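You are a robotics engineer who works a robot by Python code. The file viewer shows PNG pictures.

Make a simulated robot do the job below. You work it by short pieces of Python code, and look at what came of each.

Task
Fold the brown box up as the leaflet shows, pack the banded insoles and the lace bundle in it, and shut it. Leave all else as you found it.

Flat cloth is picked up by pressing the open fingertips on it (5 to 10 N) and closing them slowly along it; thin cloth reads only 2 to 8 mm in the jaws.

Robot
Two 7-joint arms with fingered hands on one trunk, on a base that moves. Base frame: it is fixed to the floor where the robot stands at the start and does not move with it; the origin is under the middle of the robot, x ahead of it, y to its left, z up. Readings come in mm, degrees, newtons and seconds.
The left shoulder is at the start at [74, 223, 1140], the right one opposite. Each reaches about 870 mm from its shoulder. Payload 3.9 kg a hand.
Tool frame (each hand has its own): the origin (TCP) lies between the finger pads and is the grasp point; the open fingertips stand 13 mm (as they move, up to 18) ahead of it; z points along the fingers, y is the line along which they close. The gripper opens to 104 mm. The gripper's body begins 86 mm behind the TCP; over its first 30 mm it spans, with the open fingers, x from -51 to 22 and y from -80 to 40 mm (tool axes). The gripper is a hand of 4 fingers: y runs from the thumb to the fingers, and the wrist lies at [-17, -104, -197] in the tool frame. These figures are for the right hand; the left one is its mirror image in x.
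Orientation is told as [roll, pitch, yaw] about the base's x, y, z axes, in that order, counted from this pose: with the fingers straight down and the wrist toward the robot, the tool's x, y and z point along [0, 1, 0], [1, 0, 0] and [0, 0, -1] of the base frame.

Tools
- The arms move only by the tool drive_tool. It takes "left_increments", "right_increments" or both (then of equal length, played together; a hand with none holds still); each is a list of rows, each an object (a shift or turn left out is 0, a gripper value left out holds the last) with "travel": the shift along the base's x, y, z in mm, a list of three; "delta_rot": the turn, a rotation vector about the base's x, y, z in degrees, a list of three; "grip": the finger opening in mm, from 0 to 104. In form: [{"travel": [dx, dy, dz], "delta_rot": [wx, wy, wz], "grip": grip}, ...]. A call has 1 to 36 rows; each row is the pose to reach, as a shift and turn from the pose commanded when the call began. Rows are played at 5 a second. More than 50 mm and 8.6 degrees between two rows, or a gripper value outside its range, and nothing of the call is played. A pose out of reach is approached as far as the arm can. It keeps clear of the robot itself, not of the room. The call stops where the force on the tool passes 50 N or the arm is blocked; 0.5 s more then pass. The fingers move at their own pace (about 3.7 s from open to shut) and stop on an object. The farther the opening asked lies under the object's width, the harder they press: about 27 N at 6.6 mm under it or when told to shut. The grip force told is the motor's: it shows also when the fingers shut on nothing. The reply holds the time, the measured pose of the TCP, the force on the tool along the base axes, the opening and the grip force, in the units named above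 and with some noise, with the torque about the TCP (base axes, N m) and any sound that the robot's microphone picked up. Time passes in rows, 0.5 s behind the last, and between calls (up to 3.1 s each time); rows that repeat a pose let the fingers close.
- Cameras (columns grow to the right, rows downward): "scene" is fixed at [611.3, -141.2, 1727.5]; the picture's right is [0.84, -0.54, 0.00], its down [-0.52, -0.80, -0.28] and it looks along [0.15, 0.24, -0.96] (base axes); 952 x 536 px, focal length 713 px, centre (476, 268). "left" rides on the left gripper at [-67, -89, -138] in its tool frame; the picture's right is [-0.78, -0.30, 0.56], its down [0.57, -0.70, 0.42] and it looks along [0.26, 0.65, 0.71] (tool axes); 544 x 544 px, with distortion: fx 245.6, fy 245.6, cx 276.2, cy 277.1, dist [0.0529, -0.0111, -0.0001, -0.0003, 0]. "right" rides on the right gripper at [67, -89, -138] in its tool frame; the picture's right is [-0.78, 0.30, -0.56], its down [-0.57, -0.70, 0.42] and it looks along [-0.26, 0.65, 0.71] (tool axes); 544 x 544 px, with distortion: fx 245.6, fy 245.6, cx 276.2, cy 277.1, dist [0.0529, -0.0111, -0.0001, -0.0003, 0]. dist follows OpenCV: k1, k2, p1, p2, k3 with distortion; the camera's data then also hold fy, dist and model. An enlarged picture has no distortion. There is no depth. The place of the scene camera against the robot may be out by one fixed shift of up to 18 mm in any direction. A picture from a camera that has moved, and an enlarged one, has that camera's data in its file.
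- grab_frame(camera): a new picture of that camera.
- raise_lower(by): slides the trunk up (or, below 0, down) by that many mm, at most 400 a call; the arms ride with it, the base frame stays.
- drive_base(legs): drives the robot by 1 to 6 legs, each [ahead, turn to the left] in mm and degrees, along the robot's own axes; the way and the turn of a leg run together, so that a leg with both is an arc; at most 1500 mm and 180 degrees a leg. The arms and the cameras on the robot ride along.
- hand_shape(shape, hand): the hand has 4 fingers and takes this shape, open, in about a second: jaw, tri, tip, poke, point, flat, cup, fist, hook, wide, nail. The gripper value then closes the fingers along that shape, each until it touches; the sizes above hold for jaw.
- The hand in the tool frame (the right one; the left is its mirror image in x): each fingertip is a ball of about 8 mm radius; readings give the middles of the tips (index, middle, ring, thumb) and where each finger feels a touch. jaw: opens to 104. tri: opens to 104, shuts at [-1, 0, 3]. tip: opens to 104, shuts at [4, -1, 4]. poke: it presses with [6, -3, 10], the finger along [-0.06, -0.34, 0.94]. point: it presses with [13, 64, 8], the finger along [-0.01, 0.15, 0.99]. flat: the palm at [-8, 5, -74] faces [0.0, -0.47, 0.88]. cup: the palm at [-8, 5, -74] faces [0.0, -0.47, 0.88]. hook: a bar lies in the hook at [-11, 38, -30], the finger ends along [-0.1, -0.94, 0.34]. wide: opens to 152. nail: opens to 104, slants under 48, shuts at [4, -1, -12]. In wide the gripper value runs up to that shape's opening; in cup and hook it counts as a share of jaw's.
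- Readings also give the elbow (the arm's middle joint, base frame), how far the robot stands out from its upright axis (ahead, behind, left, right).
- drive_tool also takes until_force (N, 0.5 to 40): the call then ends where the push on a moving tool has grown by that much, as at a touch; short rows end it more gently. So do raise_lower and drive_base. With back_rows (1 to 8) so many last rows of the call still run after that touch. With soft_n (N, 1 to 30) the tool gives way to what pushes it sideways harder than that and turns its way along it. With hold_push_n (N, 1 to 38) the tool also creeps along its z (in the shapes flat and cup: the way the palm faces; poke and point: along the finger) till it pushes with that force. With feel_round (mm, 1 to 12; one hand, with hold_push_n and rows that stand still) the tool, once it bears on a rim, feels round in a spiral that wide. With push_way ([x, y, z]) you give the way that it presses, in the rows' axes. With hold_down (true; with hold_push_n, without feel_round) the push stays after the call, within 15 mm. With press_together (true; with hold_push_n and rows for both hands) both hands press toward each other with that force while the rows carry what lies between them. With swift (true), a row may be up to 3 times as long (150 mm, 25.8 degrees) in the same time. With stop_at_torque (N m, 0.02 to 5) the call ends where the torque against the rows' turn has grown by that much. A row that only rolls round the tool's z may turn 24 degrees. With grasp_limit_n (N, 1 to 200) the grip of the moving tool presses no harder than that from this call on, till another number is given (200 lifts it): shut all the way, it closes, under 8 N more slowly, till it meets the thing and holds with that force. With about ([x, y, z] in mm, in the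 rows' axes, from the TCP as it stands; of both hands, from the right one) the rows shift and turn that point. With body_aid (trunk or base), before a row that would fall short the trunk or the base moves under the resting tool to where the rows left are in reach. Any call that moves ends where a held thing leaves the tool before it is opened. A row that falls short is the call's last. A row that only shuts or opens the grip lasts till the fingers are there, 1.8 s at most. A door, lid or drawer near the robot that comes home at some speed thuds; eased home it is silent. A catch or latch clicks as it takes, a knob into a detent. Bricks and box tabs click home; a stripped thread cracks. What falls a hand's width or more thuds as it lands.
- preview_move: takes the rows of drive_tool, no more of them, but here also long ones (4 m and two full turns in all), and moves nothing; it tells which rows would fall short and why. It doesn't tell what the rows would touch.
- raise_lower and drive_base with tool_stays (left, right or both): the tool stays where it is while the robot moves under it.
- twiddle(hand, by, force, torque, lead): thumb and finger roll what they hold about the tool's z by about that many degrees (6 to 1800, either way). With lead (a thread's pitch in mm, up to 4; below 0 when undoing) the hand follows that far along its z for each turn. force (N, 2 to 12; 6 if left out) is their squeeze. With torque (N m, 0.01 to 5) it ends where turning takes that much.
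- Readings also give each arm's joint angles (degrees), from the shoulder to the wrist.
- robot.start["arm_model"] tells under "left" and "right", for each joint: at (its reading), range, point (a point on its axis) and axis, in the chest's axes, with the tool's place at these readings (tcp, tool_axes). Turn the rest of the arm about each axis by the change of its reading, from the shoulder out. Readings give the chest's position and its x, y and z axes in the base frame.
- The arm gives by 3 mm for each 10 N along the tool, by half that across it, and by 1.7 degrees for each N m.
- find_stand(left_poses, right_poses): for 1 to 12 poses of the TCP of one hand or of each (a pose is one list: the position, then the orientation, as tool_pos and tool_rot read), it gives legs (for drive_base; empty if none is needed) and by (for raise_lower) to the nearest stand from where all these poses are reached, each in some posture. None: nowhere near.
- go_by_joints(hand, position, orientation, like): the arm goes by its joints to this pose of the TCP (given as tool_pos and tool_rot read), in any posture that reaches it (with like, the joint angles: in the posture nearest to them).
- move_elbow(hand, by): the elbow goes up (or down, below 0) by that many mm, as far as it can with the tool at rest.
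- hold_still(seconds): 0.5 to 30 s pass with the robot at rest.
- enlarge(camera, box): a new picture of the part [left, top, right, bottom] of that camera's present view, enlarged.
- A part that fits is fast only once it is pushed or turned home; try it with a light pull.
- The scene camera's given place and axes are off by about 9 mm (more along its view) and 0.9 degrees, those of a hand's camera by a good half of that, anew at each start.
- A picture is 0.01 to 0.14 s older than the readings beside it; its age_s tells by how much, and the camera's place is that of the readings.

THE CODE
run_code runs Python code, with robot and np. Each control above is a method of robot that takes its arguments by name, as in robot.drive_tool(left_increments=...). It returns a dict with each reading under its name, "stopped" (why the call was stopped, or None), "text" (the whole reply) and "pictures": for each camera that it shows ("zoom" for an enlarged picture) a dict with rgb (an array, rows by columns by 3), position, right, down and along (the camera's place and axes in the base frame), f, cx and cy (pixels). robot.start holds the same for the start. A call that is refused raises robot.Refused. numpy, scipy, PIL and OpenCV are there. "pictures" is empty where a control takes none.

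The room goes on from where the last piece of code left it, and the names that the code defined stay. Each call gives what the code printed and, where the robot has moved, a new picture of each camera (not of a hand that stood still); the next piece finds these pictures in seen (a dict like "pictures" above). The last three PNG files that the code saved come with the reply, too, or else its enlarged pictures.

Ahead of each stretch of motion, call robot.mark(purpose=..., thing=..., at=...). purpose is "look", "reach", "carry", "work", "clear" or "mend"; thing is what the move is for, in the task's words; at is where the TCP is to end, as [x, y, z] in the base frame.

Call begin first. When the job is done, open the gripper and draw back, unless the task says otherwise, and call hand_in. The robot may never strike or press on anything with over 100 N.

Request:
begin()

```text
The code runs in /workdir/runs/start0.
clock: 0.0
left_tool_pos: [450.0, 217.1, 962.3]
left_tool_rot: [0.0, 0.0, 0.0]
left_ft_force: [0.4, 0.4, -0.4]
left_ft_torque: [0.0, 0.0, -0.02]
left_finger_gap: 104.1
left_grasp_force: 0.2
left_shape: jaw
left_fingertips: [[-11.7, 59.8, 2.6], [11.4, 60.2, 4.1], [35.3, 59.6, 1.0], [-0.3, -60.2, 0.9]]
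left_joint angles: [11.1, 15.1, -9.1, 143.8, 8.4, -115.2, 21.4]
left_elbow: [156.1, 293.1, 869.4]
right_tool_pos: [518.3, -247.0, 897.4]
right_tool_rot: [0.1, 0.0, -0.1]
right_ft_force: [0.2, 0.0, 0.4]
right_ft_torque: [-0.01, 0.02, 0.0]
right_finger_gap: 103.6
right_grasp_force: 0.1
right_shape: jaw
right_fingertips: [[11.9, 59.1, 2.5], [-11.1, 60.4, 3.5], [-35.6, 59.0, -0.3], [0.3, -59.4, 1.3]]
right_joint angles: [9.0, 21.6, -7.5, 128.9, 13.8, -97.0, 21.2]
right_elbow: [145.9, -323.4, 875.0]
trunk travel left (down, up): [-592.0, 348.0]
robot x, y, heading: [-1.1, -3.3, 0.0]
stands out: [596.0, 235.0, 354.0, 390.0]
chest position: [-0.5, -0.3, 1138.8]
chest axes: [[1.0, 0.0, -0.0001], [0.0, 1.0, 0.0], [0.0001, 0.0, 1.0]]
at 0 s; pictures: scene, right, left
```

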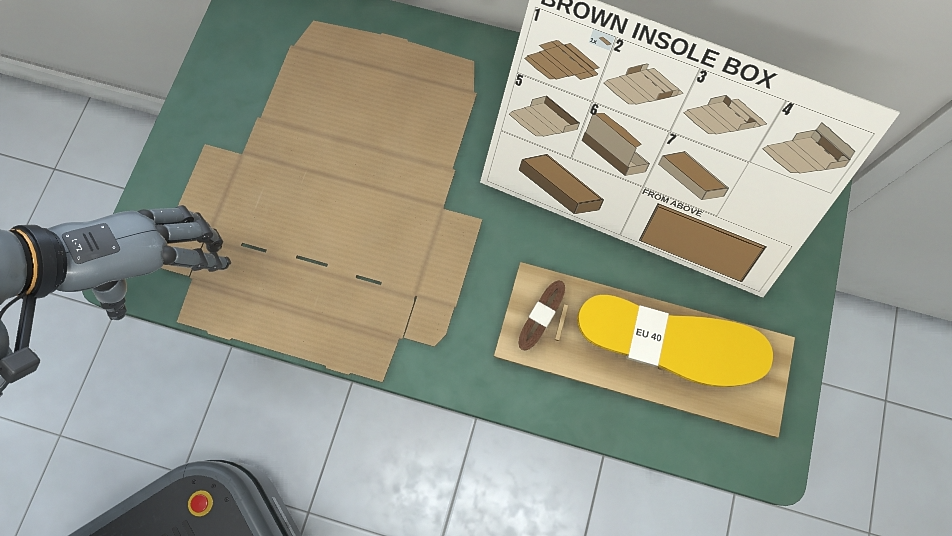

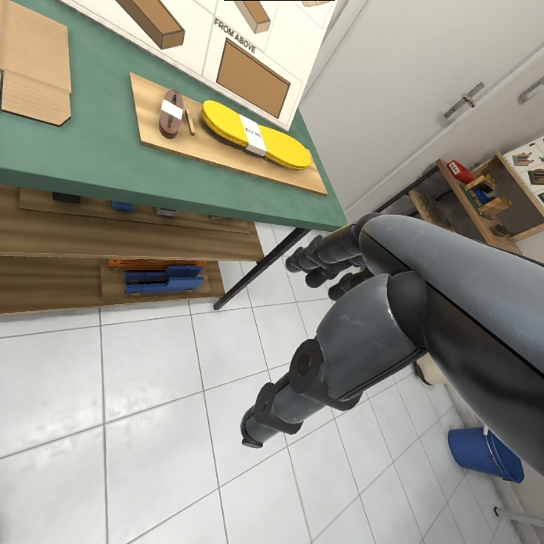

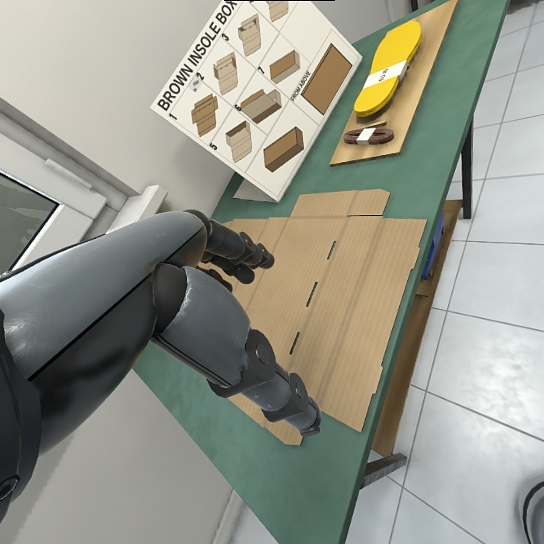

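```python
from PIL import Image
import cv2
def save(p,name):
    Image.fromarray(np.asarray(p['rgb']).astype(np.uint8)).save(name)
print(robot.start.keys())
for k,p in robot.start['pictures'].items():
    print(k,{a:(b if a!='rgb' else b.shape) for a,b in p.items()})
r=robot.enlarge(camera='scene',box=[480,0,700,130]); save(r['pictures']['zoom'],'a.png')
print({a:(b if a!='rgb' else b.shape) for a,b in r['pictures']['zoom'].items()})
r=robot.enlarge(camera='scene',box=[660,60,880,200]); save(r['pictures']['zoom'],'b.png')
r=robot.enlarge(camera='scene',box=[480,70,780,300]); save(r['pictures']['zoom'],'c.png')
print(robot.start['arm_model'])
```

```text
dict_keys(['stopped', 'text', 'clock', 'left_tool_pos', 'left_tool_rot', 'left_ft_force', 'left_ft_torque', 'left_finger_gap', 'left_grasp_force', 'left_shape', 'left_fingertips', 'left_joint angles', 'left_elbow', 'right_tool_pos', 'right_tool_rot', 'right_ft_force', 'right_ft_torque', 'right_finger_gap', 'right_grasp_force', 'right_shape', 'right_fingertips', 'right_joint angles', 'right_elbow', 'trunk travel left (down, up)', 'robot x, y, heading', 'stands out', 'chest position', 'chest axes', 'pictures', 'arm_model'])
scene {'position': array([ 611.3, -141.2, 1727.5]), 'right': array([ 0.839 , -0.5442,  0.    ]), 'down': array([-0.5217, -0.8043, -0.2847]), 'along': array([ 0.1549,  0.2388, -0.9586]), 'f': 712.7, 'cx': 476.0, 'cy': 268.0, 'age_s': 0.023, 'rgb': (536, 952, 3)}
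right {'position': array([ 430.2, -179.4, 1035.7]), 'right': array([ 0.2971, -0.7755,  0.5572]), 'down': array([-0.7008, -0.5734, -0.4243]), 'along': array([ 0.6486, -0.2644, -0.7138]), 'f': 245.6, 'cx': 276.2, 'cy': 277.1, 'fy': 245.6, 'dist': array([ 0.0529, -0.0111, -0.0001, -0.0003,  0.    ]), 'model': 'radial', 'age_s': 0.037, 'rgb': (544, 544, 3)}
left {'position': array([ 361.4,  151.5, 1100.3]), 'right': array([-0.2969, -0.7757, -0.5568]), 'down': array([-0.7012,  0.5729, -0.4243]), 'along': array([ 0.6482,  0.2645, -0.714 ]), 'f': 245.6, 'cx': 276.2, 'cy': 277.1, 'fy': 245.6, 'dist': array([ 0.0529, -0.0111, -0.0001, -0.0003,  0.    ]), 'model': 'radial', 'age_s': 0.015, 'rgb': (544, 544, 3)}
{'position': array([ 611.3, -141.2, 1727.5]), 'right': array([ 0.839 , -0.5442,  0.    ]), 'down': array([-0.5217, -0.8043, -0.2847]), 'along': array([ 0.1549,  0.2388, -0.9586]), 'f': 2938.4, 'cx': 6.0, 'cy': 1105.0, 'age_s': 0.023, 'rgb': (536, 952, 3)}
{'left': {'at': [11.05, 15.13, -9.14, 143.81, 8.37, -115.17, 21.37], 'range': [[-66.0, 170.0], [-23.0, 147.0], [-147.0, 147.0], [2.0, 144.0], [-164.0, 164.0], [-115.0, 115.0], [-172.0, 172.0]], 'point': [[69.9, 153.6, 0.1], [73.8, 223.0, 0.4], [90.4, 245.1, -81.8], [158.1, 290.6, -269.4], [230.2, 254.1, -190.3], [344.6, 235.0, 19.5], [377.8, 235.0, -24.4]], 'axis': [[0.0, -0.9553, -0.2955], [0.9814, -0.0567, 0.1833], [-0.1917, -0.2556, 0.9476], [-0.1626, -0.9439, -0.2875], [-0.4167, 0.3298, -0.8471], [-0.291, -0.9312, -0.2194], [-0.6022, 0.0001, 0.7983]], 'slides': [False, False, False, False, False, False, False], 'tcp': [449.2, 218.2, -177.0], 'tool_axes': [[0.0001, 1.0, -0.0001], [1.0, -0.0001, 0.0005], [0.0005, -0.0001, -1.0]]}, 'right': {'at': [9.01, 21.61, -7.53, 128.86, 13.77, -96.99, 21.2], 'range': [[-66.0, 170.0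], [-23.0, 147.0], [-147.0, 147.0], [2.0, 144.0], [-164.0, 164.0], [-115.0, 115.0], [-172.0, 172.0]], 'point': [[69.9, -153.5, 0.1], [73.1, -223.0, 0.3], [86.6, -254.6, -79.3], [147.5, -323.4, -262.1], [242.0, -289.5, -210.2], [414.1, -263.6, -45.2], [447.2, -263.6, -89.1]], 'axis': [[0.0, -0.9553, 0.2955], [-0.9876, -0.0463, -0.1498], [0.1563, -0.3647, -0.9179], [0.1174, -0.9159, 0.3839], [0.6655, 0.3595, 0.6541], [0.2894, -0.9321, 0.2178], [0.6019, 0.0003, -0.7986]], 'slides': [False, False, False, False, False, False, False], 'tcp': [518.6, -246.8, -241.7], 'tool_axes': [[-0.0006, 1.0, -0.0001], [1.0, 0.0006, 0.0001], [0.0001, -0.0001, -1.0]]}}
at 0 s; pictures: a.png, b.png, c.png
```

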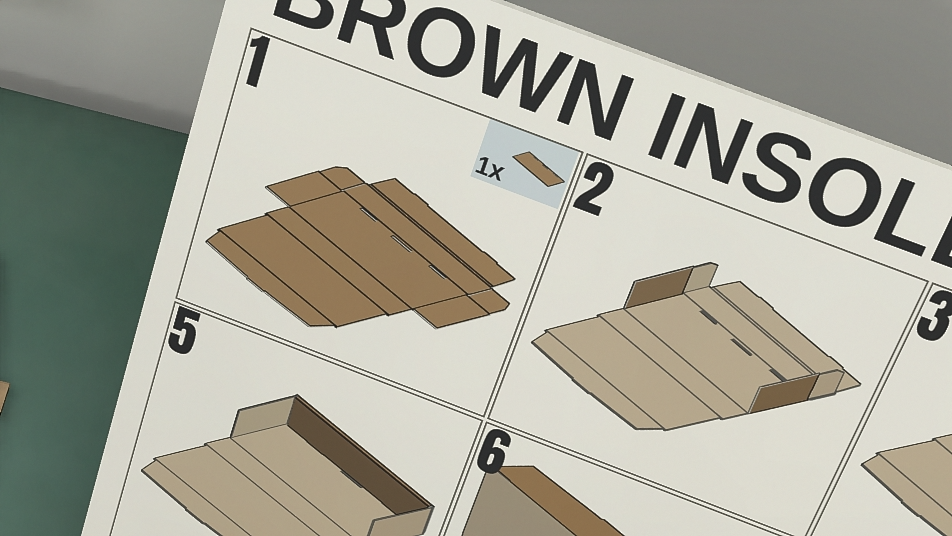

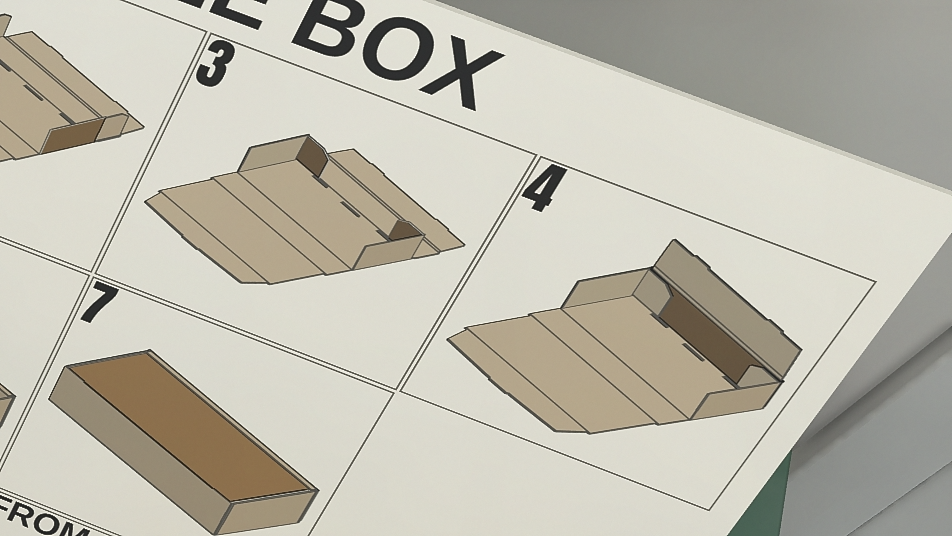

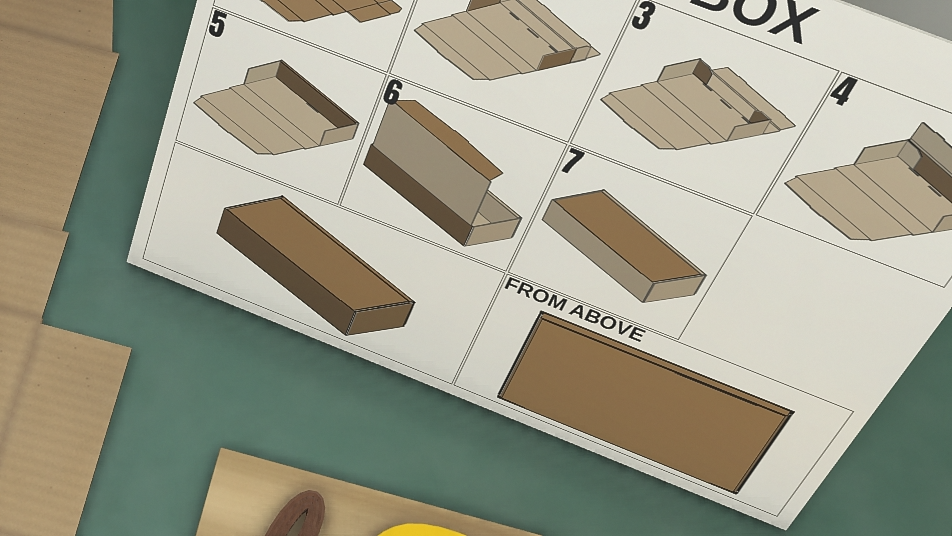

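```python
r=robot.enlarge(camera='scene',box=[500,80,660,180]); save(r['pictures']['zoom'],'a.png')
r=robot.enlarge(camera='scene',box=[740,105,880,190]); save(r['pictures']['zoom'],'b.png')
r=robot.enlarge(camera='scene',box=[610,135,790,295]); save(r['pictures']['zoom'],'c.png')
```

```text
at 0 s; pictures: a.png, b.png, c.png
```

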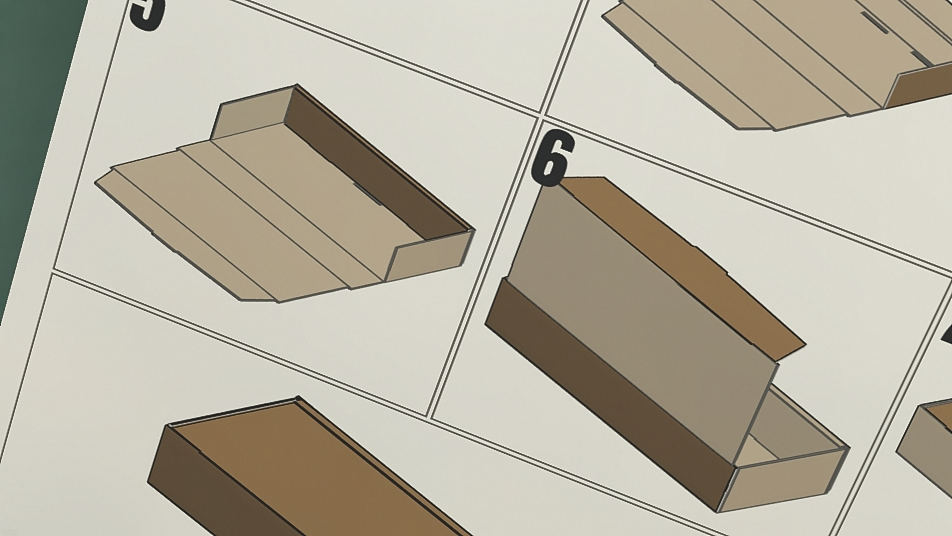

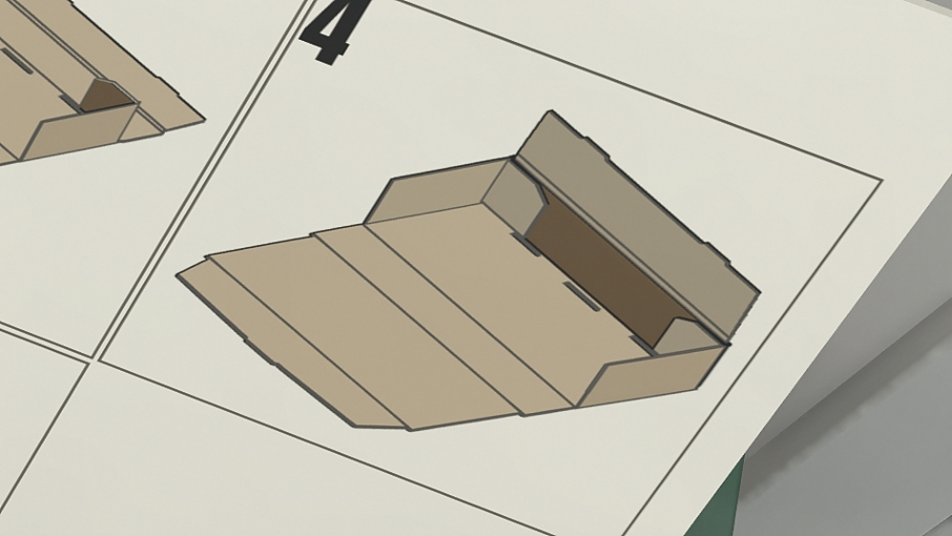

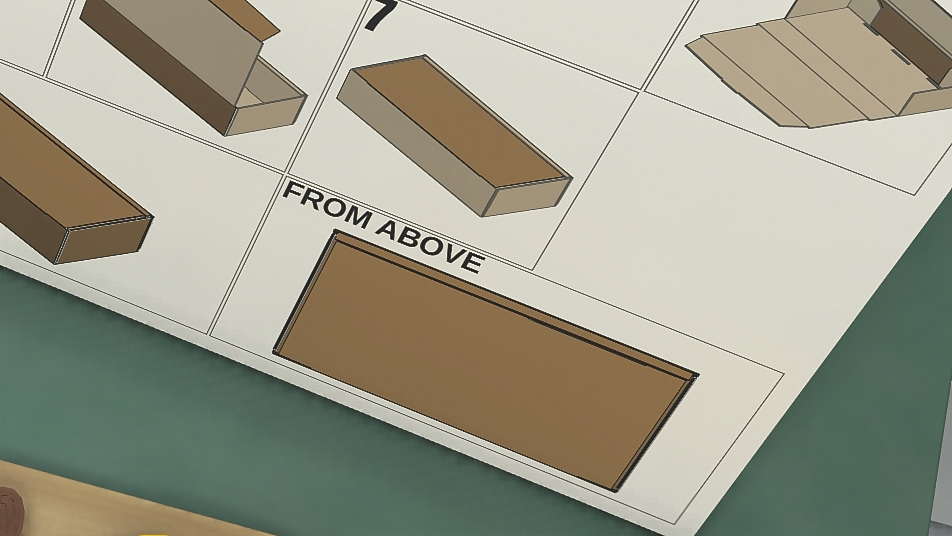

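```python
Z={}
r=robot.enlarge(camera='scene',box=[140,170,500,390]); Z['a']=r['pictures']['zoom']; save(r['pictures']['zoom'],'a.png')
r=robot.enlarge(camera='scene',box=[160,10,520,230]); Z['b']=r['pictures']['zoom'];save(r['pictures']['zoom'],'b.png')
r=robot.enlarge(camera='scene',box=[480,250,820,450]); Z['c']=r['pictures']['zoom'];save(r['pictures']['zoom'],'c.png')
for k,p in Z.items(): print(k,p['f'],p['cx'],p['cy'])
```

```text
a 1736.3 856.1 238.8
b 1736.3 807.3 628.6
c 1910.0 9.7 48.2
at 0 s; pictures: a.png, b.png, c.png
```

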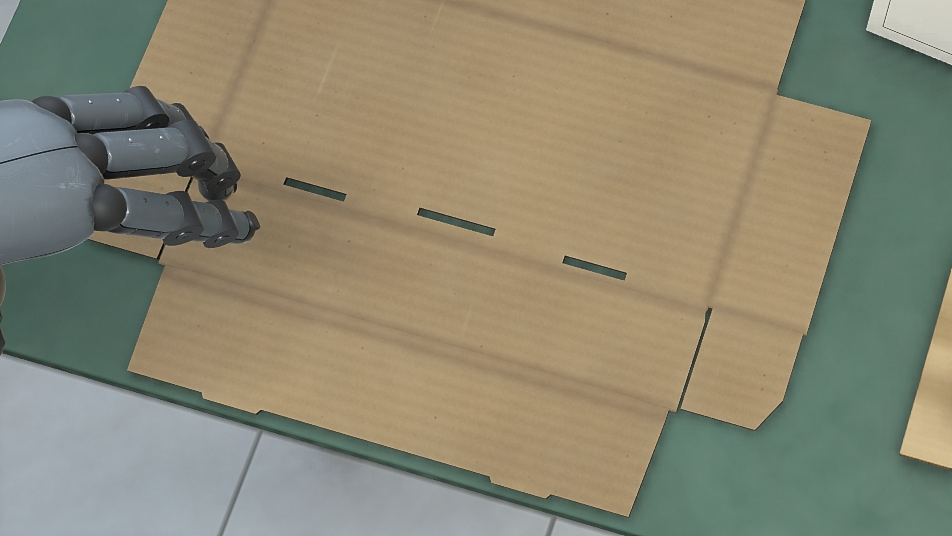

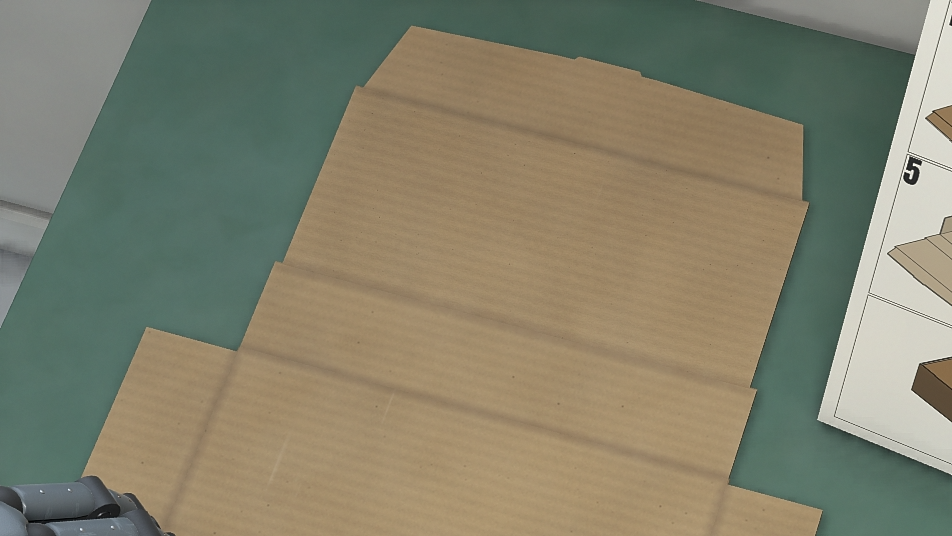

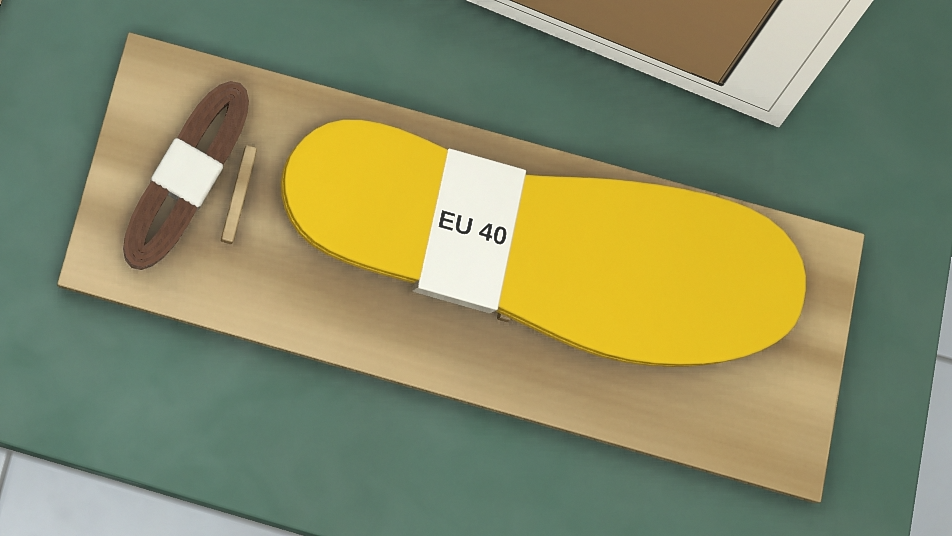

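```python
r=robot.enlarge(camera='left',box=[200,170,460,450]); Z['l1']=r['pictures']['zoom']; save(r['pictures']['zoom'],'a.png')
r=robot.enlarge(camera='left',box=[300,0,480,180]); Z['l2']=r['pictures']['zoom'];save(r['pictures']['zoom'],'b.png')
r=robot.enlarge(camera='right',box=[110,20,350,240]); Z['r1']=r['pictures']['zoom'];save(r['pictures']['zoom'],'c.png')
for k in ['l1','l2','r1']: print({a:(b if a!='rgb' else b.shape) for a,b in Z[k].items()})
```

```text
{'position': array([ 361.4,  151.5, 1100.3]), 'right': array([-0.2969, -0.7757, -0.5568]), 'down': array([-0.7012,  0.5729, -0.4243]), 'along': array([ 0.6482,  0.2645, -0.714 ]), 'f': 486.3, 'cx': 169.3, 'cy': 209.5, 'age_s': 0.015, 'rgb': (544, 544, 3)}
{'position': array([ 361.4,  151.5, 1100.3]), 'right': array([-0.2969, -0.7757, -0.5568]), 'down': array([-0.7012,  0.5729, -0.4243]), 'along': array([ 0.6482,  0.2645, -0.714 ]), 'f': 766.5, 'cx': -71.2, 'cy': 825.3, 'age_s': 0.015, 'rgb': (544, 544, 3)}
{'position': array([ 430.2, -179.4, 1035.7]), 'right': array([ 0.2971, -0.7755,  0.5572]), 'down': array([-0.7008, -0.5734, -0.4243]), 'along': array([ 0.6486, -0.2644, -0.7138]), 'f': 566.2, 'cx': 374.6, 'cy': 597.7, 'age_s': 0.037, 'rgb': (544, 544, 3)}
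at 0 s; pictures: a.png, b.png, c.png
```

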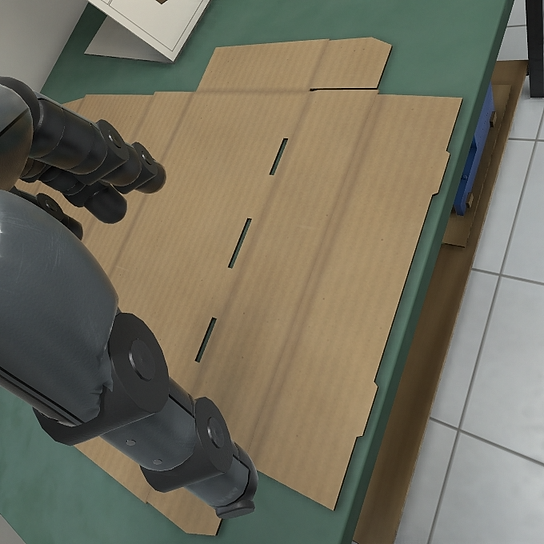

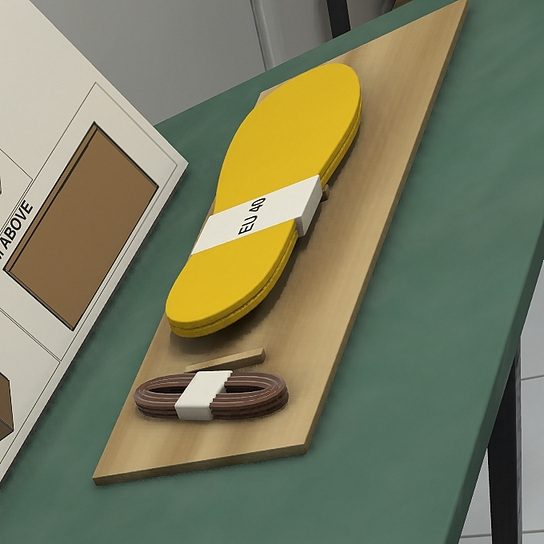

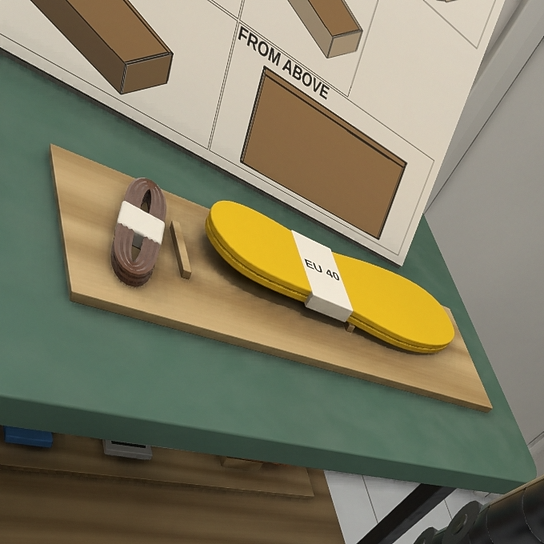

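```python
np.set_printoptions(precision=1,suppress=True,linewidth=160)
def ray(p,uv):
    u,v=uv
    if 'dist' in p and p.get('dist') is not None:
        K=np.array([[p['f'],0,p['cx']],[0,p.get('fy',p['f']),p['cy']],[0,0,1.]])
        x,y=cv2.undistortPoints(np.array([[[u,v]]],float),K,np.array(p['dist'],float))[0,0]
    else:
        x,y=(u-p['cx'])/p['f'],(v-p['cy'])/p['f']
    d=x*np.array(p['right'])+y*np.array(p['down'])+np.array(p['along'])
    return np.array(p['position'],float),d/np.linalg.norm(d)
def tri(*obs):
    A=np.zeros((3,3));b=np.zeros(3);rs=[ray(p,uv) for p,uv in obs]
    for o,d in rs:
        M=np.eye(3)-np.outer(d,d);A+=M;b+=M@o
    X=np.linalg.solve(A,b)
    return X,np.array([np.linalg.norm(np.cross(X-o,d)) for o,d in rs])
def onz(p,uv,z):
    o,d=ray(p,uv);return o+d*(z-o[2])/d[2]
def proj(p,X):
    X=np.atleast_2d(X)-np.array(p['position']);c=np.stack([X@p['right'],X@p['down'],X@p['along']],1)
    x,y=c[:,0]/c[:,2],c[:,1]/c[:,2]
    if 'dist' in p and p.get('dist') is not None:
        k1,k2,p1,p2,k3=p['dist'];r2=x*x+y*y;s=1+k1*r2+k2*r2**2+k3*r2**3
        x,y=x*s+2*p1*x*y+p2*(r2+2*x*x),y*s+p1*(r2+2*y*y)+2*p2*x*y
    return np.stack([x*p['f']+p['cx'],y*p['f']+p['cy']],1)
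S0=robot.start['pictures']
C={'innerR':[(Z['a'],(628,516)),(Z['l1'],(462,98))],
'innerL':[(Z['a'],(128,370)),(Z['l1'],(334,510))],
'sideRback':[(Z['a'],(871,120)),(Z['l1'],(216,47.5))],
'sideRroot':[(Z['a'],(778,94)),(Z['l1'],(196,91))],
'earRtip':[(Z['a'],(755,430)),(Z['l1'],(392,44))],
'slit':[(Z['a'],(710,308)),(Z['l1'],(310,90))],
'slotL':[(Z['a'],(285,181)),(Z['l1'],(198,361))],
'slotR':[(Z['a'],(626,276)),(Z['l1'],(286,138))],
'trayFL':[(Z['c'],(58,284)),(Z['l2'],(305,444)),(Z['r1'],(71,292))],
'trayBL':[(Z['c'],(129,33)),(Z['l2'],(93,478)),(Z['r1'],(50,144))],
'trayFR':[(Z['c'],(821,501)),(Z['r1'],(492,407))],
'bandFL':[(Z['c'],(419,288)),(Z['l2'],(302,215)),(Z['r1'],(313,294))],
'bandFR':[(Z['c'],(497,310)),(Z['l2'],(319,175)),(Z['r1'],(353,309))],
'bandBL':[(Z['c'],(449,149)),(Z['l2'],(189,254)),(Z['r1'],(291,230))],
}
for k,o in C.items(): print(k,*tri(*o), tri(*o[1:])if len(o)>2 else '')
```

```text
innerR [576.4  34.3 772.5] [3. 3.] 
innerL [389.9 240.1 808.8] [0.5 0.5] 
sideRback [812.6 152.3 769.9] [1.3 1.3] 
sideRroot [775.4 195.4 770.4] [1.6 1.6] 
earRtip [659.2  36.1 771.7] [2. 2.] 
slit [674.1 108.1 771.8] [0.5 0.5] 
slotL [508.7 295.9 787.6] [2.8 2.8] 
slotR [643.5 149.  774.6] [0.1 0.1] 
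trayFL [721.6 -20.9 770.9] [2.8 2.4 3.3] (array([727.9, -21.1, 766.5]), array([0.3, 0.3]))
trayBL [824.8  67.8 771.2] [3.1 0.9 3.7] (array([831.2,  67.6, 767.4]), array([0.7, 0.7]))
trayFR [ 970.8 -311.5  775.5] [0.5 0.5] 
bandFL [ 865.8 -121.2  793.6] [1.6 2.4 2.7] (array([ 872.7, -122.3,  790.3]), array([1.4, 1.4]))
bandFR [ 891.9 -150.5  792.1] [1.7 2.9 3.2] (array([ 899.7, -152. ,  788.5]), array([2.1, 2.1]))
bandBL [920.4 -73.5 793.6] [1.9 2.3 3.1] (array([929.4, -74.5, 789.7]), array([0.8, 0.8]))
at 0 s; pictures: none, as the robot has not moved
```

```python
def zoom(cam,box,name=None):
    p=robot.enlarge(camera=cam,box=box)['pictures']['zoom']
    if name: save(p,name)
    return p
Z['s1']=zoom('scene',[340,200,500,390],'a.png')
Z['s2']=zoom('scene',[150,135,340,345],'b.png')
Z['r2']=zoom('right',[0,0,140,140],'c.png')
for k in ['s1','s2','r2']: print({a:(b if a!='rgb' else b.shape) for a,b in Z[k].items()})
for k,(p,uv) in {'innerR':(Z['a'],(628,516)),'innerL':(Z['a'],(128,370)),'sideRback':(Z['a'],(871,120)),'sideRroot':(Z['a'],(778,94)),'sideLback':(Z['b'],(146,327)),'sideLroot':(Z['b'],(237,350)),'tuckL':(Z['b'],(412,26)),'tuckR':(Z['b'],(803,125)),'tabFL':(S0['scene'],(100,308)),'tabFR':(S0['scene'],(780,505))}.items():
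    print(k,onz(p,uv,768))
```

```text
{'position': array([ 611.3, -141.2, 1727.5]), 'right': array([ 0.8, -0.5,  0. ]), 'down': array([-0.5, -0.8, -0.3]), 'along': array([ 0.2,  0.2, -1. ]), 'f': 2010.5, 'cx': 634.0, 'cy': 191.8, 'age_s': 0.023, 'rgb': (536, 952, 3)}
{'position': array([ 611.3, -141.2, 1727.5]), 'right': array([ 0.8, -0.5,  0. ]), 'down': array([-0.5, -0.8, -0.3]), 'along': array([ 0.2,  0.2, -1. ]), 'f': 1819.0, 'cx': 1065.6, 'cy': 339.5, 'age_s': 0.023, 'rgb': (536, 952, 3)}
{'position': array([ 430.2, -179.4, 1035.7]), 'right': array([ 0.3, -0.8,  0.6]), 'down': array([-0.7, -0.6, -0.4]), 'along': array([ 0.6, -0.3, -0.7]), 'f': 1005.1, 'cx': 1072.6, 'cy': 1076.5, 'age_s': 0.037, 'rgb': (544, 544, 3)}
innerR [574.4  32.6 768. ]
innerL [379.9 256.5 768. ]
sideRback [813.4 154.2 768. ]
sideRroot [776.2 197.9 768. ]
sideLback [533.2 477.  768. ]
sideLroot [572.4 433.3 768. ]
tuckL [773.1 575.1 768. ]
tuckR [944.4 377.3 768. ]
tabFL [299.2 332.1 768. ]
tabFR [ 920.4 -378.8  768. ]
at 0 s; pictures: a.png, b.png, c.png
```

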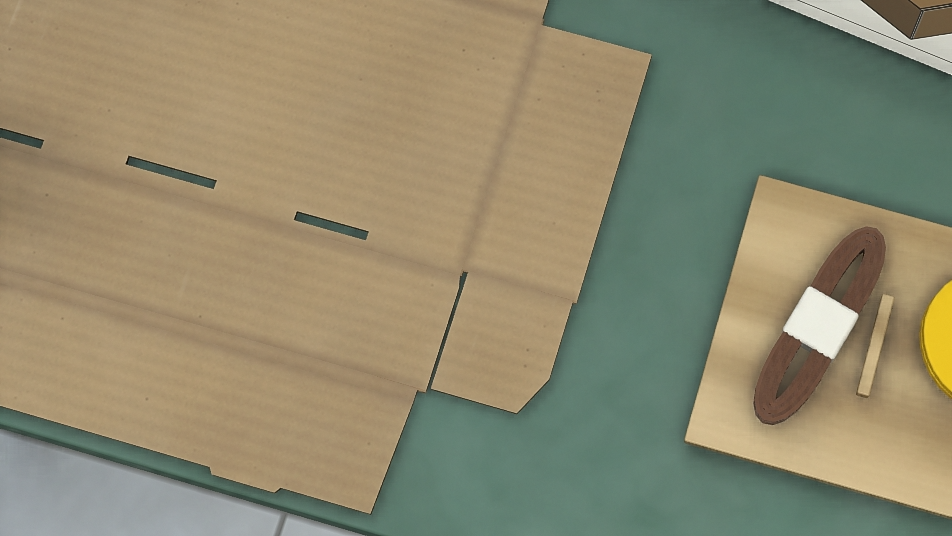

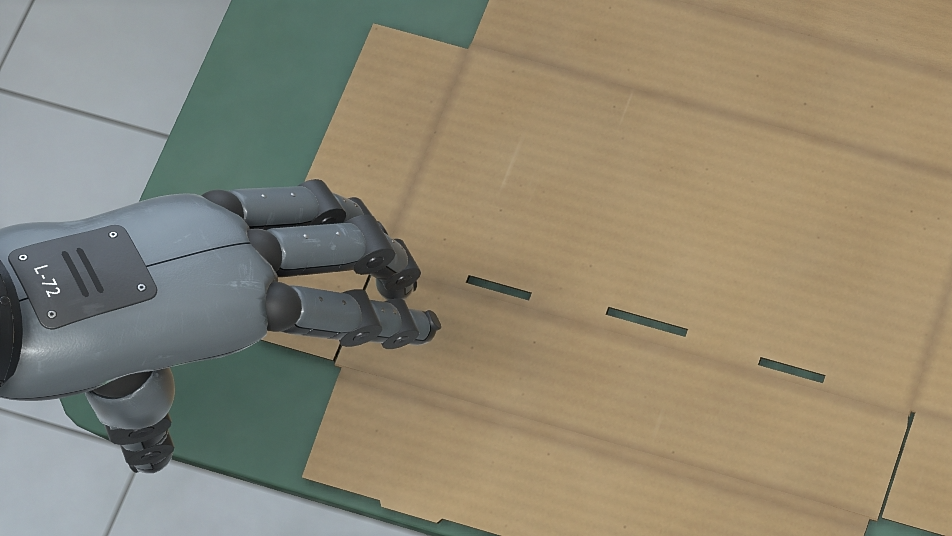

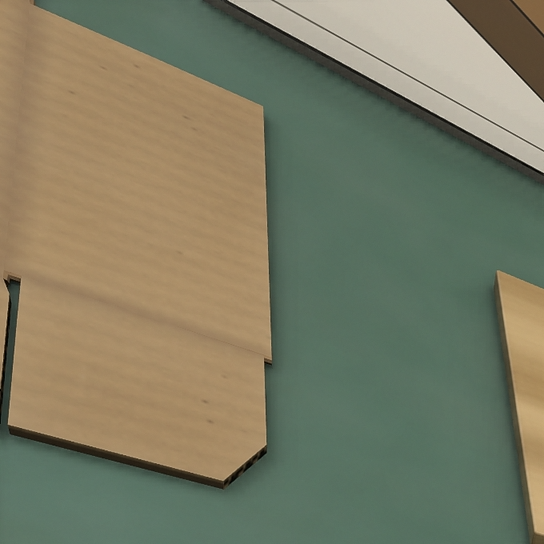

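```python
Z['r3']=zoom('right',[0,60,90,150],'a.png')
Z['l3']=zoom('left',[240,370,380,470],'b.png')
Z['l4']=zoom('left',[330,175,440,285],'c.png')
```

```text
at 0 s; pictures: a.png, b.png, c.png
```

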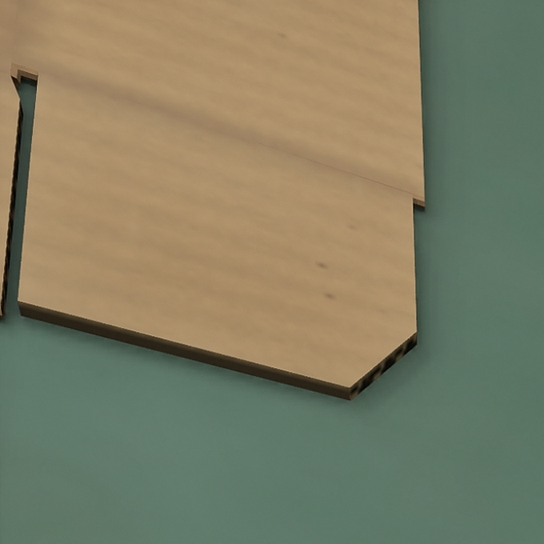

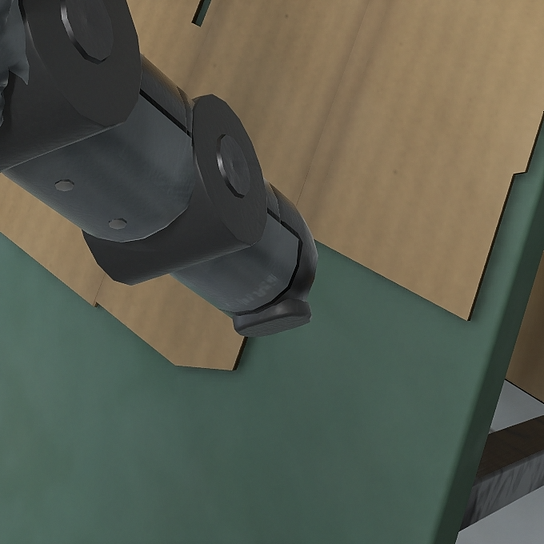

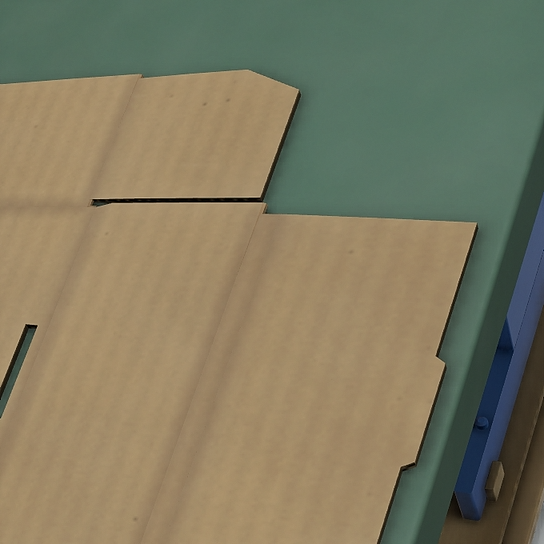

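```python
from scipy.optimize import least_squares
from scipy.spatial.transform import Rotation as Rot
C['earRtip'].append((Z['r2'],(224,480)))
C['sideRback'].append((Z['r2'],(263,105)))
C['sideRroot'].append((Z['r2'],(33,4)))
C['earRin']=[(Z['s1'],(431,389)),(Z['r2'],(8,426)),(Z['l4'],(262,197))]
C['earRtip2']=[(Z['s1'],(549,379)),(Z['r2'],(266,445)),(Z['l4'],(248,70))]
C['sideRfront']=[(Z['s1'],(576.5,303)),(Z['r2'],(272,361)),(Z['l4'],(141,74))]
C['lthumb']=[(Z['s2'],(151,457))]
C['lindex']=[(Z['s2'],(424,326))]
def which(p):
    return int(np.argmin([np.linalg.norm(p['position']-S0[k]['position']) for k in ['scene','left','right']]))
def adj(p,d):
    q=dict(p);R=Rot.from_rotvec(np.radians(d[3:6])).as_matrix()
    q['position']=p['position']+d[:3]
    for k in ['right','down','along']: q[k]=R@p[k]
    return q
known={'lthumb':np.array([450-60.2,217.1-.3,962.3-.9]),'lindex':np.array([450+59.8,217.1-11.7,962.3-2.6])}
names=[k for k in C if k not in known]
X0=np.array([tri(*C[k])[0] for k in names])
flat=['slit','slotL','slotR','sideRroot']; nearflat=['innerR','innerL','sideRback','earRtip','earRin','earRtip2','sideRfront']
def res(x):
    D=x[:18].reshape(3,6);zb,zt=x[18:20];X=x[20:].reshape(-1,3);r=[]
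    for k,P in list(zip(names,X))+list(known.items()):
        for p,uv in C[k]:
            r+=list((proj(adj(p,D[which(p)]),P)[0]-uv)/(4 if k in known else 1.2))
        if k in flat: r.append((P[2]-zb)/0.3)
        if k in nearflat: r.append((P[2]-zb)/5)
        if k.startswith('tray'): r.append((P[2]-zt)/.3)
    r+=list(D[0,:3]/9)+list(D[0,3:]/.6)+list(D[1:,:3].ravel()/3)+list(D[1:,3:].ravel()/.35)
    return np.array(r)
s=least_squares(res,np.r_[np.zeros(18),768,770,X0.ravel()])
D=s.x[:18].reshape(3,6);print(np.round(D,2).tolist(),s.x[18:20],s.cost)
for k,P in zip(names,s.x[20:].reshape(-1,3)): print(k,P)
cov=np.linalg.inv(s.jac.T@s.jac);print(np.sqrt(np.diag(cov))[:26])
```

```text
[[1.57, 6.16, -10.0, -0.35, -0.37, -0.36], [-2.67, -0.1, 1.87, -0.01, -0.02, 0.01], [1.19, 0.01, -1.05, 0.25, 0.23, -0.04]] [762.6 767.5] 7.906650764823213
innerR [583.6  32.2 762.6]
innerL [392.2 255.  762.2]
sideRback [822.  151.1 763.3]
sideRroot [784.8 195.3 762.6]
earRtip [667.   34.  763.6]
slit [683.  107.  762.6]
slotL [518.  305.2 762.6]
slotR [653.  149.  762.6]
trayFL [726.3 -21.5 767.5]
trayBL [830.3  67.4 767.5]
trayFR [ 978.2 -313.1  767.6]
bandFL [ 870.1 -122.5  790.9]
bandFR [ 896.2 -151.9  789.1]
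bandBL [924.9 -74.7 790.9]
earRin [638.6  66.8 762.9]
earRtip2 [688.9  39.8 762.7]
sideRfront [720.7  64.2 762.1]
[5.1 5.5 5.2 0.4 0.3 0.2 1.7 2.1 2.3 0.2 0.2 0.2 1.8 2.4 2.3 0.2 0.2 0.2 4.1 4.  2.  1.8 4.1 1.8 2.8 5.4]
at 0 s; pictures: none, as the robot has not moved
```

```python
DS=D[0].copy()
def sc(p): return adj(p,DS)
ZB=762.5
PP=dict(zip(names,s.x[20:].reshape(-1,3)))
U=PP['innerR']-PP['innerL'];U[2]=0;U/=np.linalg.norm(U);V=np.array([-U[1],U[0],0]);W=np.array([0,0,1.])
a=onz(sc(Z['a']),(778,94),ZB);b=onz(sc(Z['b']),(237,350),ZB)
O=(a+b)/2; O=O+V*((PP['slit']-O)@V); O[2]=0
print(np.degrees(np.arctan2(V[1],V[0])),O,np.linalg.norm(a-b),np.degrees(np.arctan2(*(a-b)[1::-1])))
def B(u,v,z): return O+u*U+v*V+z*W
def toB(X): X=np.array(X)-O; return np.array([X@U,X@V,X@W])
def ortho(ps,ur,vr,z,s=2,name='o.png',grid=20):
    us=np.arange(ur[0],ur[1],1/s);vs=np.arange(vr[1],vr[0],-1/s)
    uu,vv=np.meshgrid(us,vs);X=O+uu.reshape(-1,1)*U+vv.reshape(-1,1)*V+z*W
    out=np.zeros(uu.shape+(3,),np.uint8)
    for p in ps:
        m=proj(p,X).reshape(uu.shape+(2,)).astype(np.float32);h,w=p['rgb'].shape[:2]
        im=cv2.remap(np.asarray(p['rgb']).astype(np.uint8),m[...,0],m[...,1],cv2.INTER_LINEAR)
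        ok=(m[...,0]>0)&(m[...,0]<w-1)&(m[...,1]>0)&(m[...,1]<h-1);out[ok]=im[ok]
    o2=out.copy()
    for u in range(int(np.ceil(ur[0]/grid))*grid,ur[1],grid):
        x=int((u-ur[0])*s);cv2.line(o2,(x,0),(x,out.shape[0]),(0,0,255),1)
    for v in range(int(np.ceil(vr[0]/grid))*grid,vr[1],grid):
        y=int((vr[1]-v)*s);cv2.line(o2,(0,y),(out.shape[1],y),(0,0,255),1)
    out=cv2.addWeighted(out,.8,o2,.2,0)
    for u in range(int(np.ceil(ur[0]/grid))*grid,ur[1],grid): cv2.putText(out,str(u),(int((u-ur[0])*s)+1,10),0,.35,(255,255,255),1)
    for v in range(int(np.ceil(vr[0]/grid))*grid,vr[1],grid): cv2.putText(out,str(v),(0,int((vr[1]-v)*s)-2),0,.35,(255,255,255),1)
    Image.fromarray(out).save(name);return out
_=ortho([sc(S0['scene']),sc(Z['a']),sc(Z['b']),sc(Z['c'])],(-300,300),(-160,430),ZB,2,'a.png')
_=ortho([sc(S0['scene']),sc(Z['a']),sc(Z['b']),sc(Z['c'])],(-400,750),(-300,550),ZB,1,'b.png',50)
print(toB([0,0,0]),toB(robot.start['left_tool_pos']),toB(robot.start['right_tool_pos']),toB(S0['scene']['position']))
for k in PP: print(k,toB(PP[k]))
```

```text
40.66315496129758 [582.3 224.2   0. ] 308.2814310428366 -49.29615455243783
[-209.4 -587.8    0. ] [ -80.9 -105.   962.3] [ 315.7 -355.6  897.4] [ 296.  -216.1 1727.5]
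innerR [ 146.5 -124.2  762.6]
innerL [-147.3 -124.2  762.2]
sideRback [211.6 134.2 763.3]
sideRroot [153.8 134.8 762.6]
earRtip [199.4 -59.7 763.6]
slit [154.5   0.  762.6]
slotL [-103.4    4.   762.6]
slotR [103.1   4.6 762.6]
trayFL [280.1 -50.9 767.5]
trayBL [280.5  86.  767.5]
trayFR [665.5 -49.9 767.6]
bandFL [450.5  -7.6 790.9]
bandFR [489.8  -6.9 789.1]
bandBL [449.9  65.1 790.9]
earRin [156.  -59.9 762.9]
earRtip2 [209.3 -39.3 762.7]
sideRfront [211.5   0.7 762.1]
at 0 s; pictures: a.png, b.png
```

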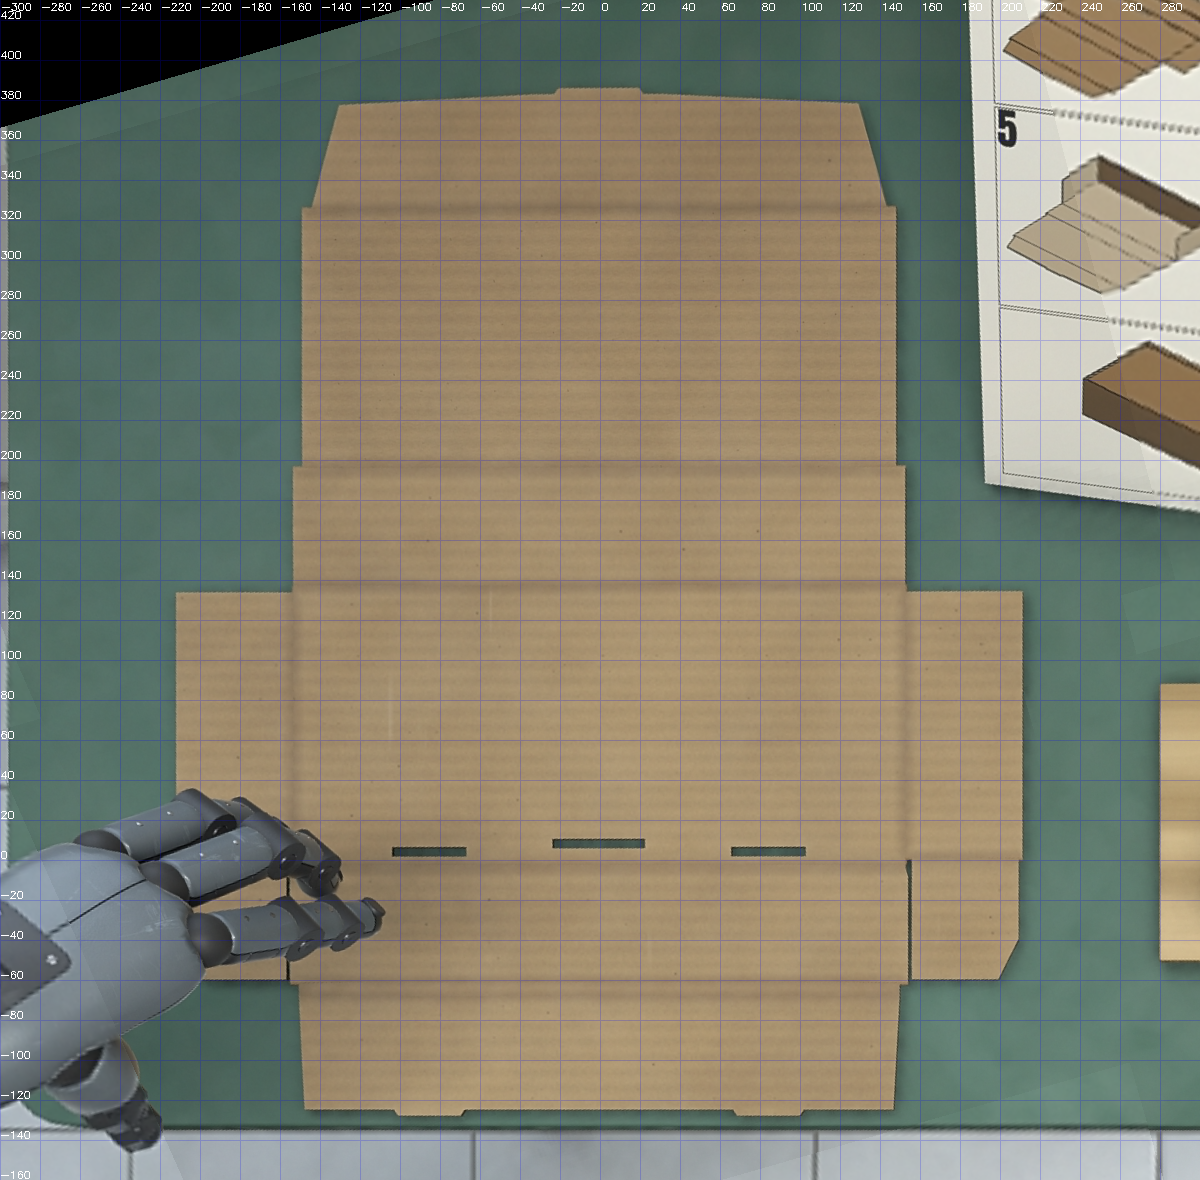

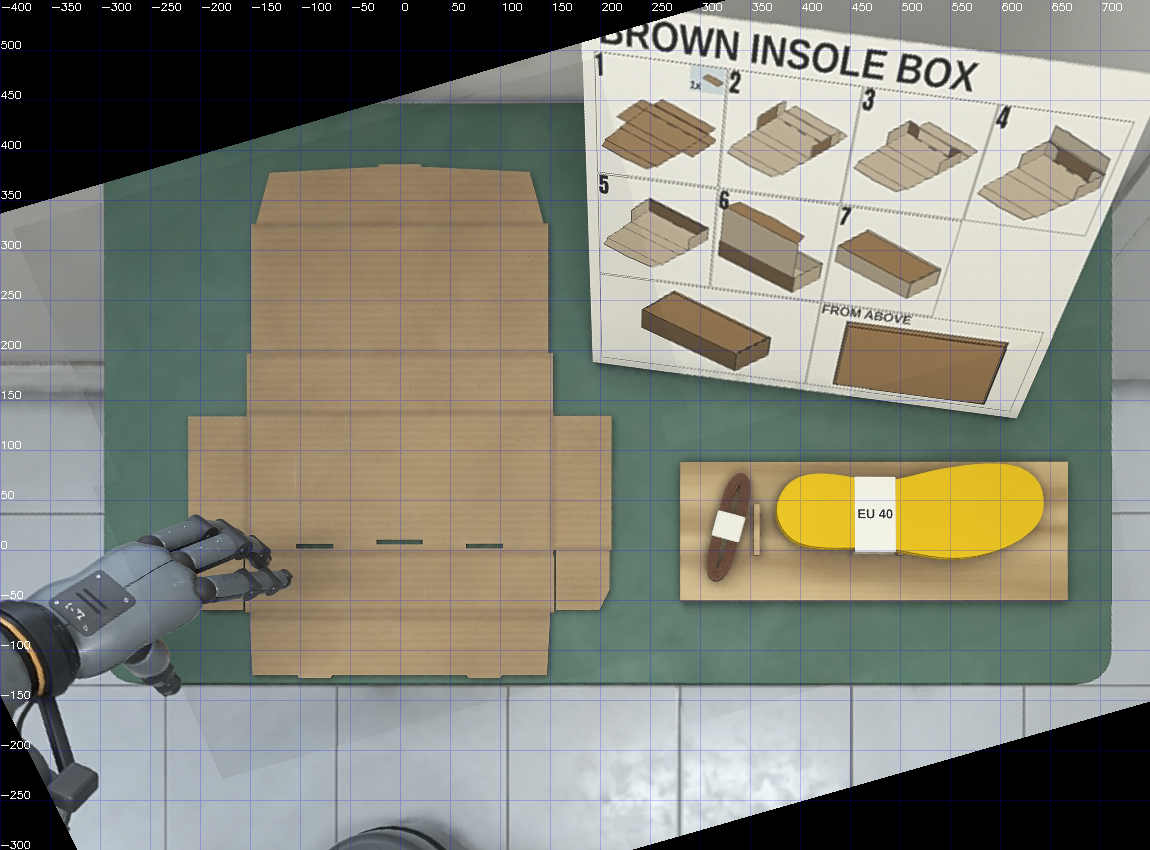

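```python
zoom('right',[225,365,325,465],'a.png')
zoom('right',[275,205,385,315],'b.png')
zoom('scene',[90,195,250,325],'c.png')
for z in (200,300,400):
    print(z,[onz(sc(S0['scene']),uv,z) for uv in [(200,502),(190,462),(225,460),(260,485),(290,535),(70,535)]])
print([onz(S0['left'],uv,250) for uv in [(520,510),(543,478),(530,543)]])
print(toB(onz(S0['right'],(217,308),0)),toB(onz(S0['left'],(403,460),0)),toB(onz(S0['left'],(468,218),0)))
print([m for m in dir(robot) if not m.startswith('_')])
```

```text
200 [array([133.6, 125.3, 200. ]), array([152.2, 206.3, 200. ]), array([213.8, 170.5, 200. ]), array([250.2,  87.9, 200. ]), array([254.5, -29.1, 200. ]), array([-110.4,  211.1,  200. ])]
300 [array([165.2, 108.2, 300. ]), array([182.6, 183.8, 300. ]), array([240.1, 150.4, 300. ]), array([274.1,  73.2, 300. ]), array([278.1, -36.1, 300. ]), array([-62.7, 188.3, 300. ])]
400 [array([196.8,  91. , 400. ]), array([212.9, 161.3, 400. ]), array([266.4, 130.3, 400. ]), array([298. ,  58.5, 400. ]), array([301.7, -43.1, 400. ]), array([-15.1, 165.5, 400. ])]
[array([224.7, 177.6, 250. ]), array([256. , 104.2, 250. ]), array([181.7, 198.4, 250. ])]
[704.6 -63.9   0. ] [-278.1  -58.4    0. ] [685.5 -59.9   0. ]
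['Refused', 'start']
at 0 s; pictures: a.png, b.png, c.png
```

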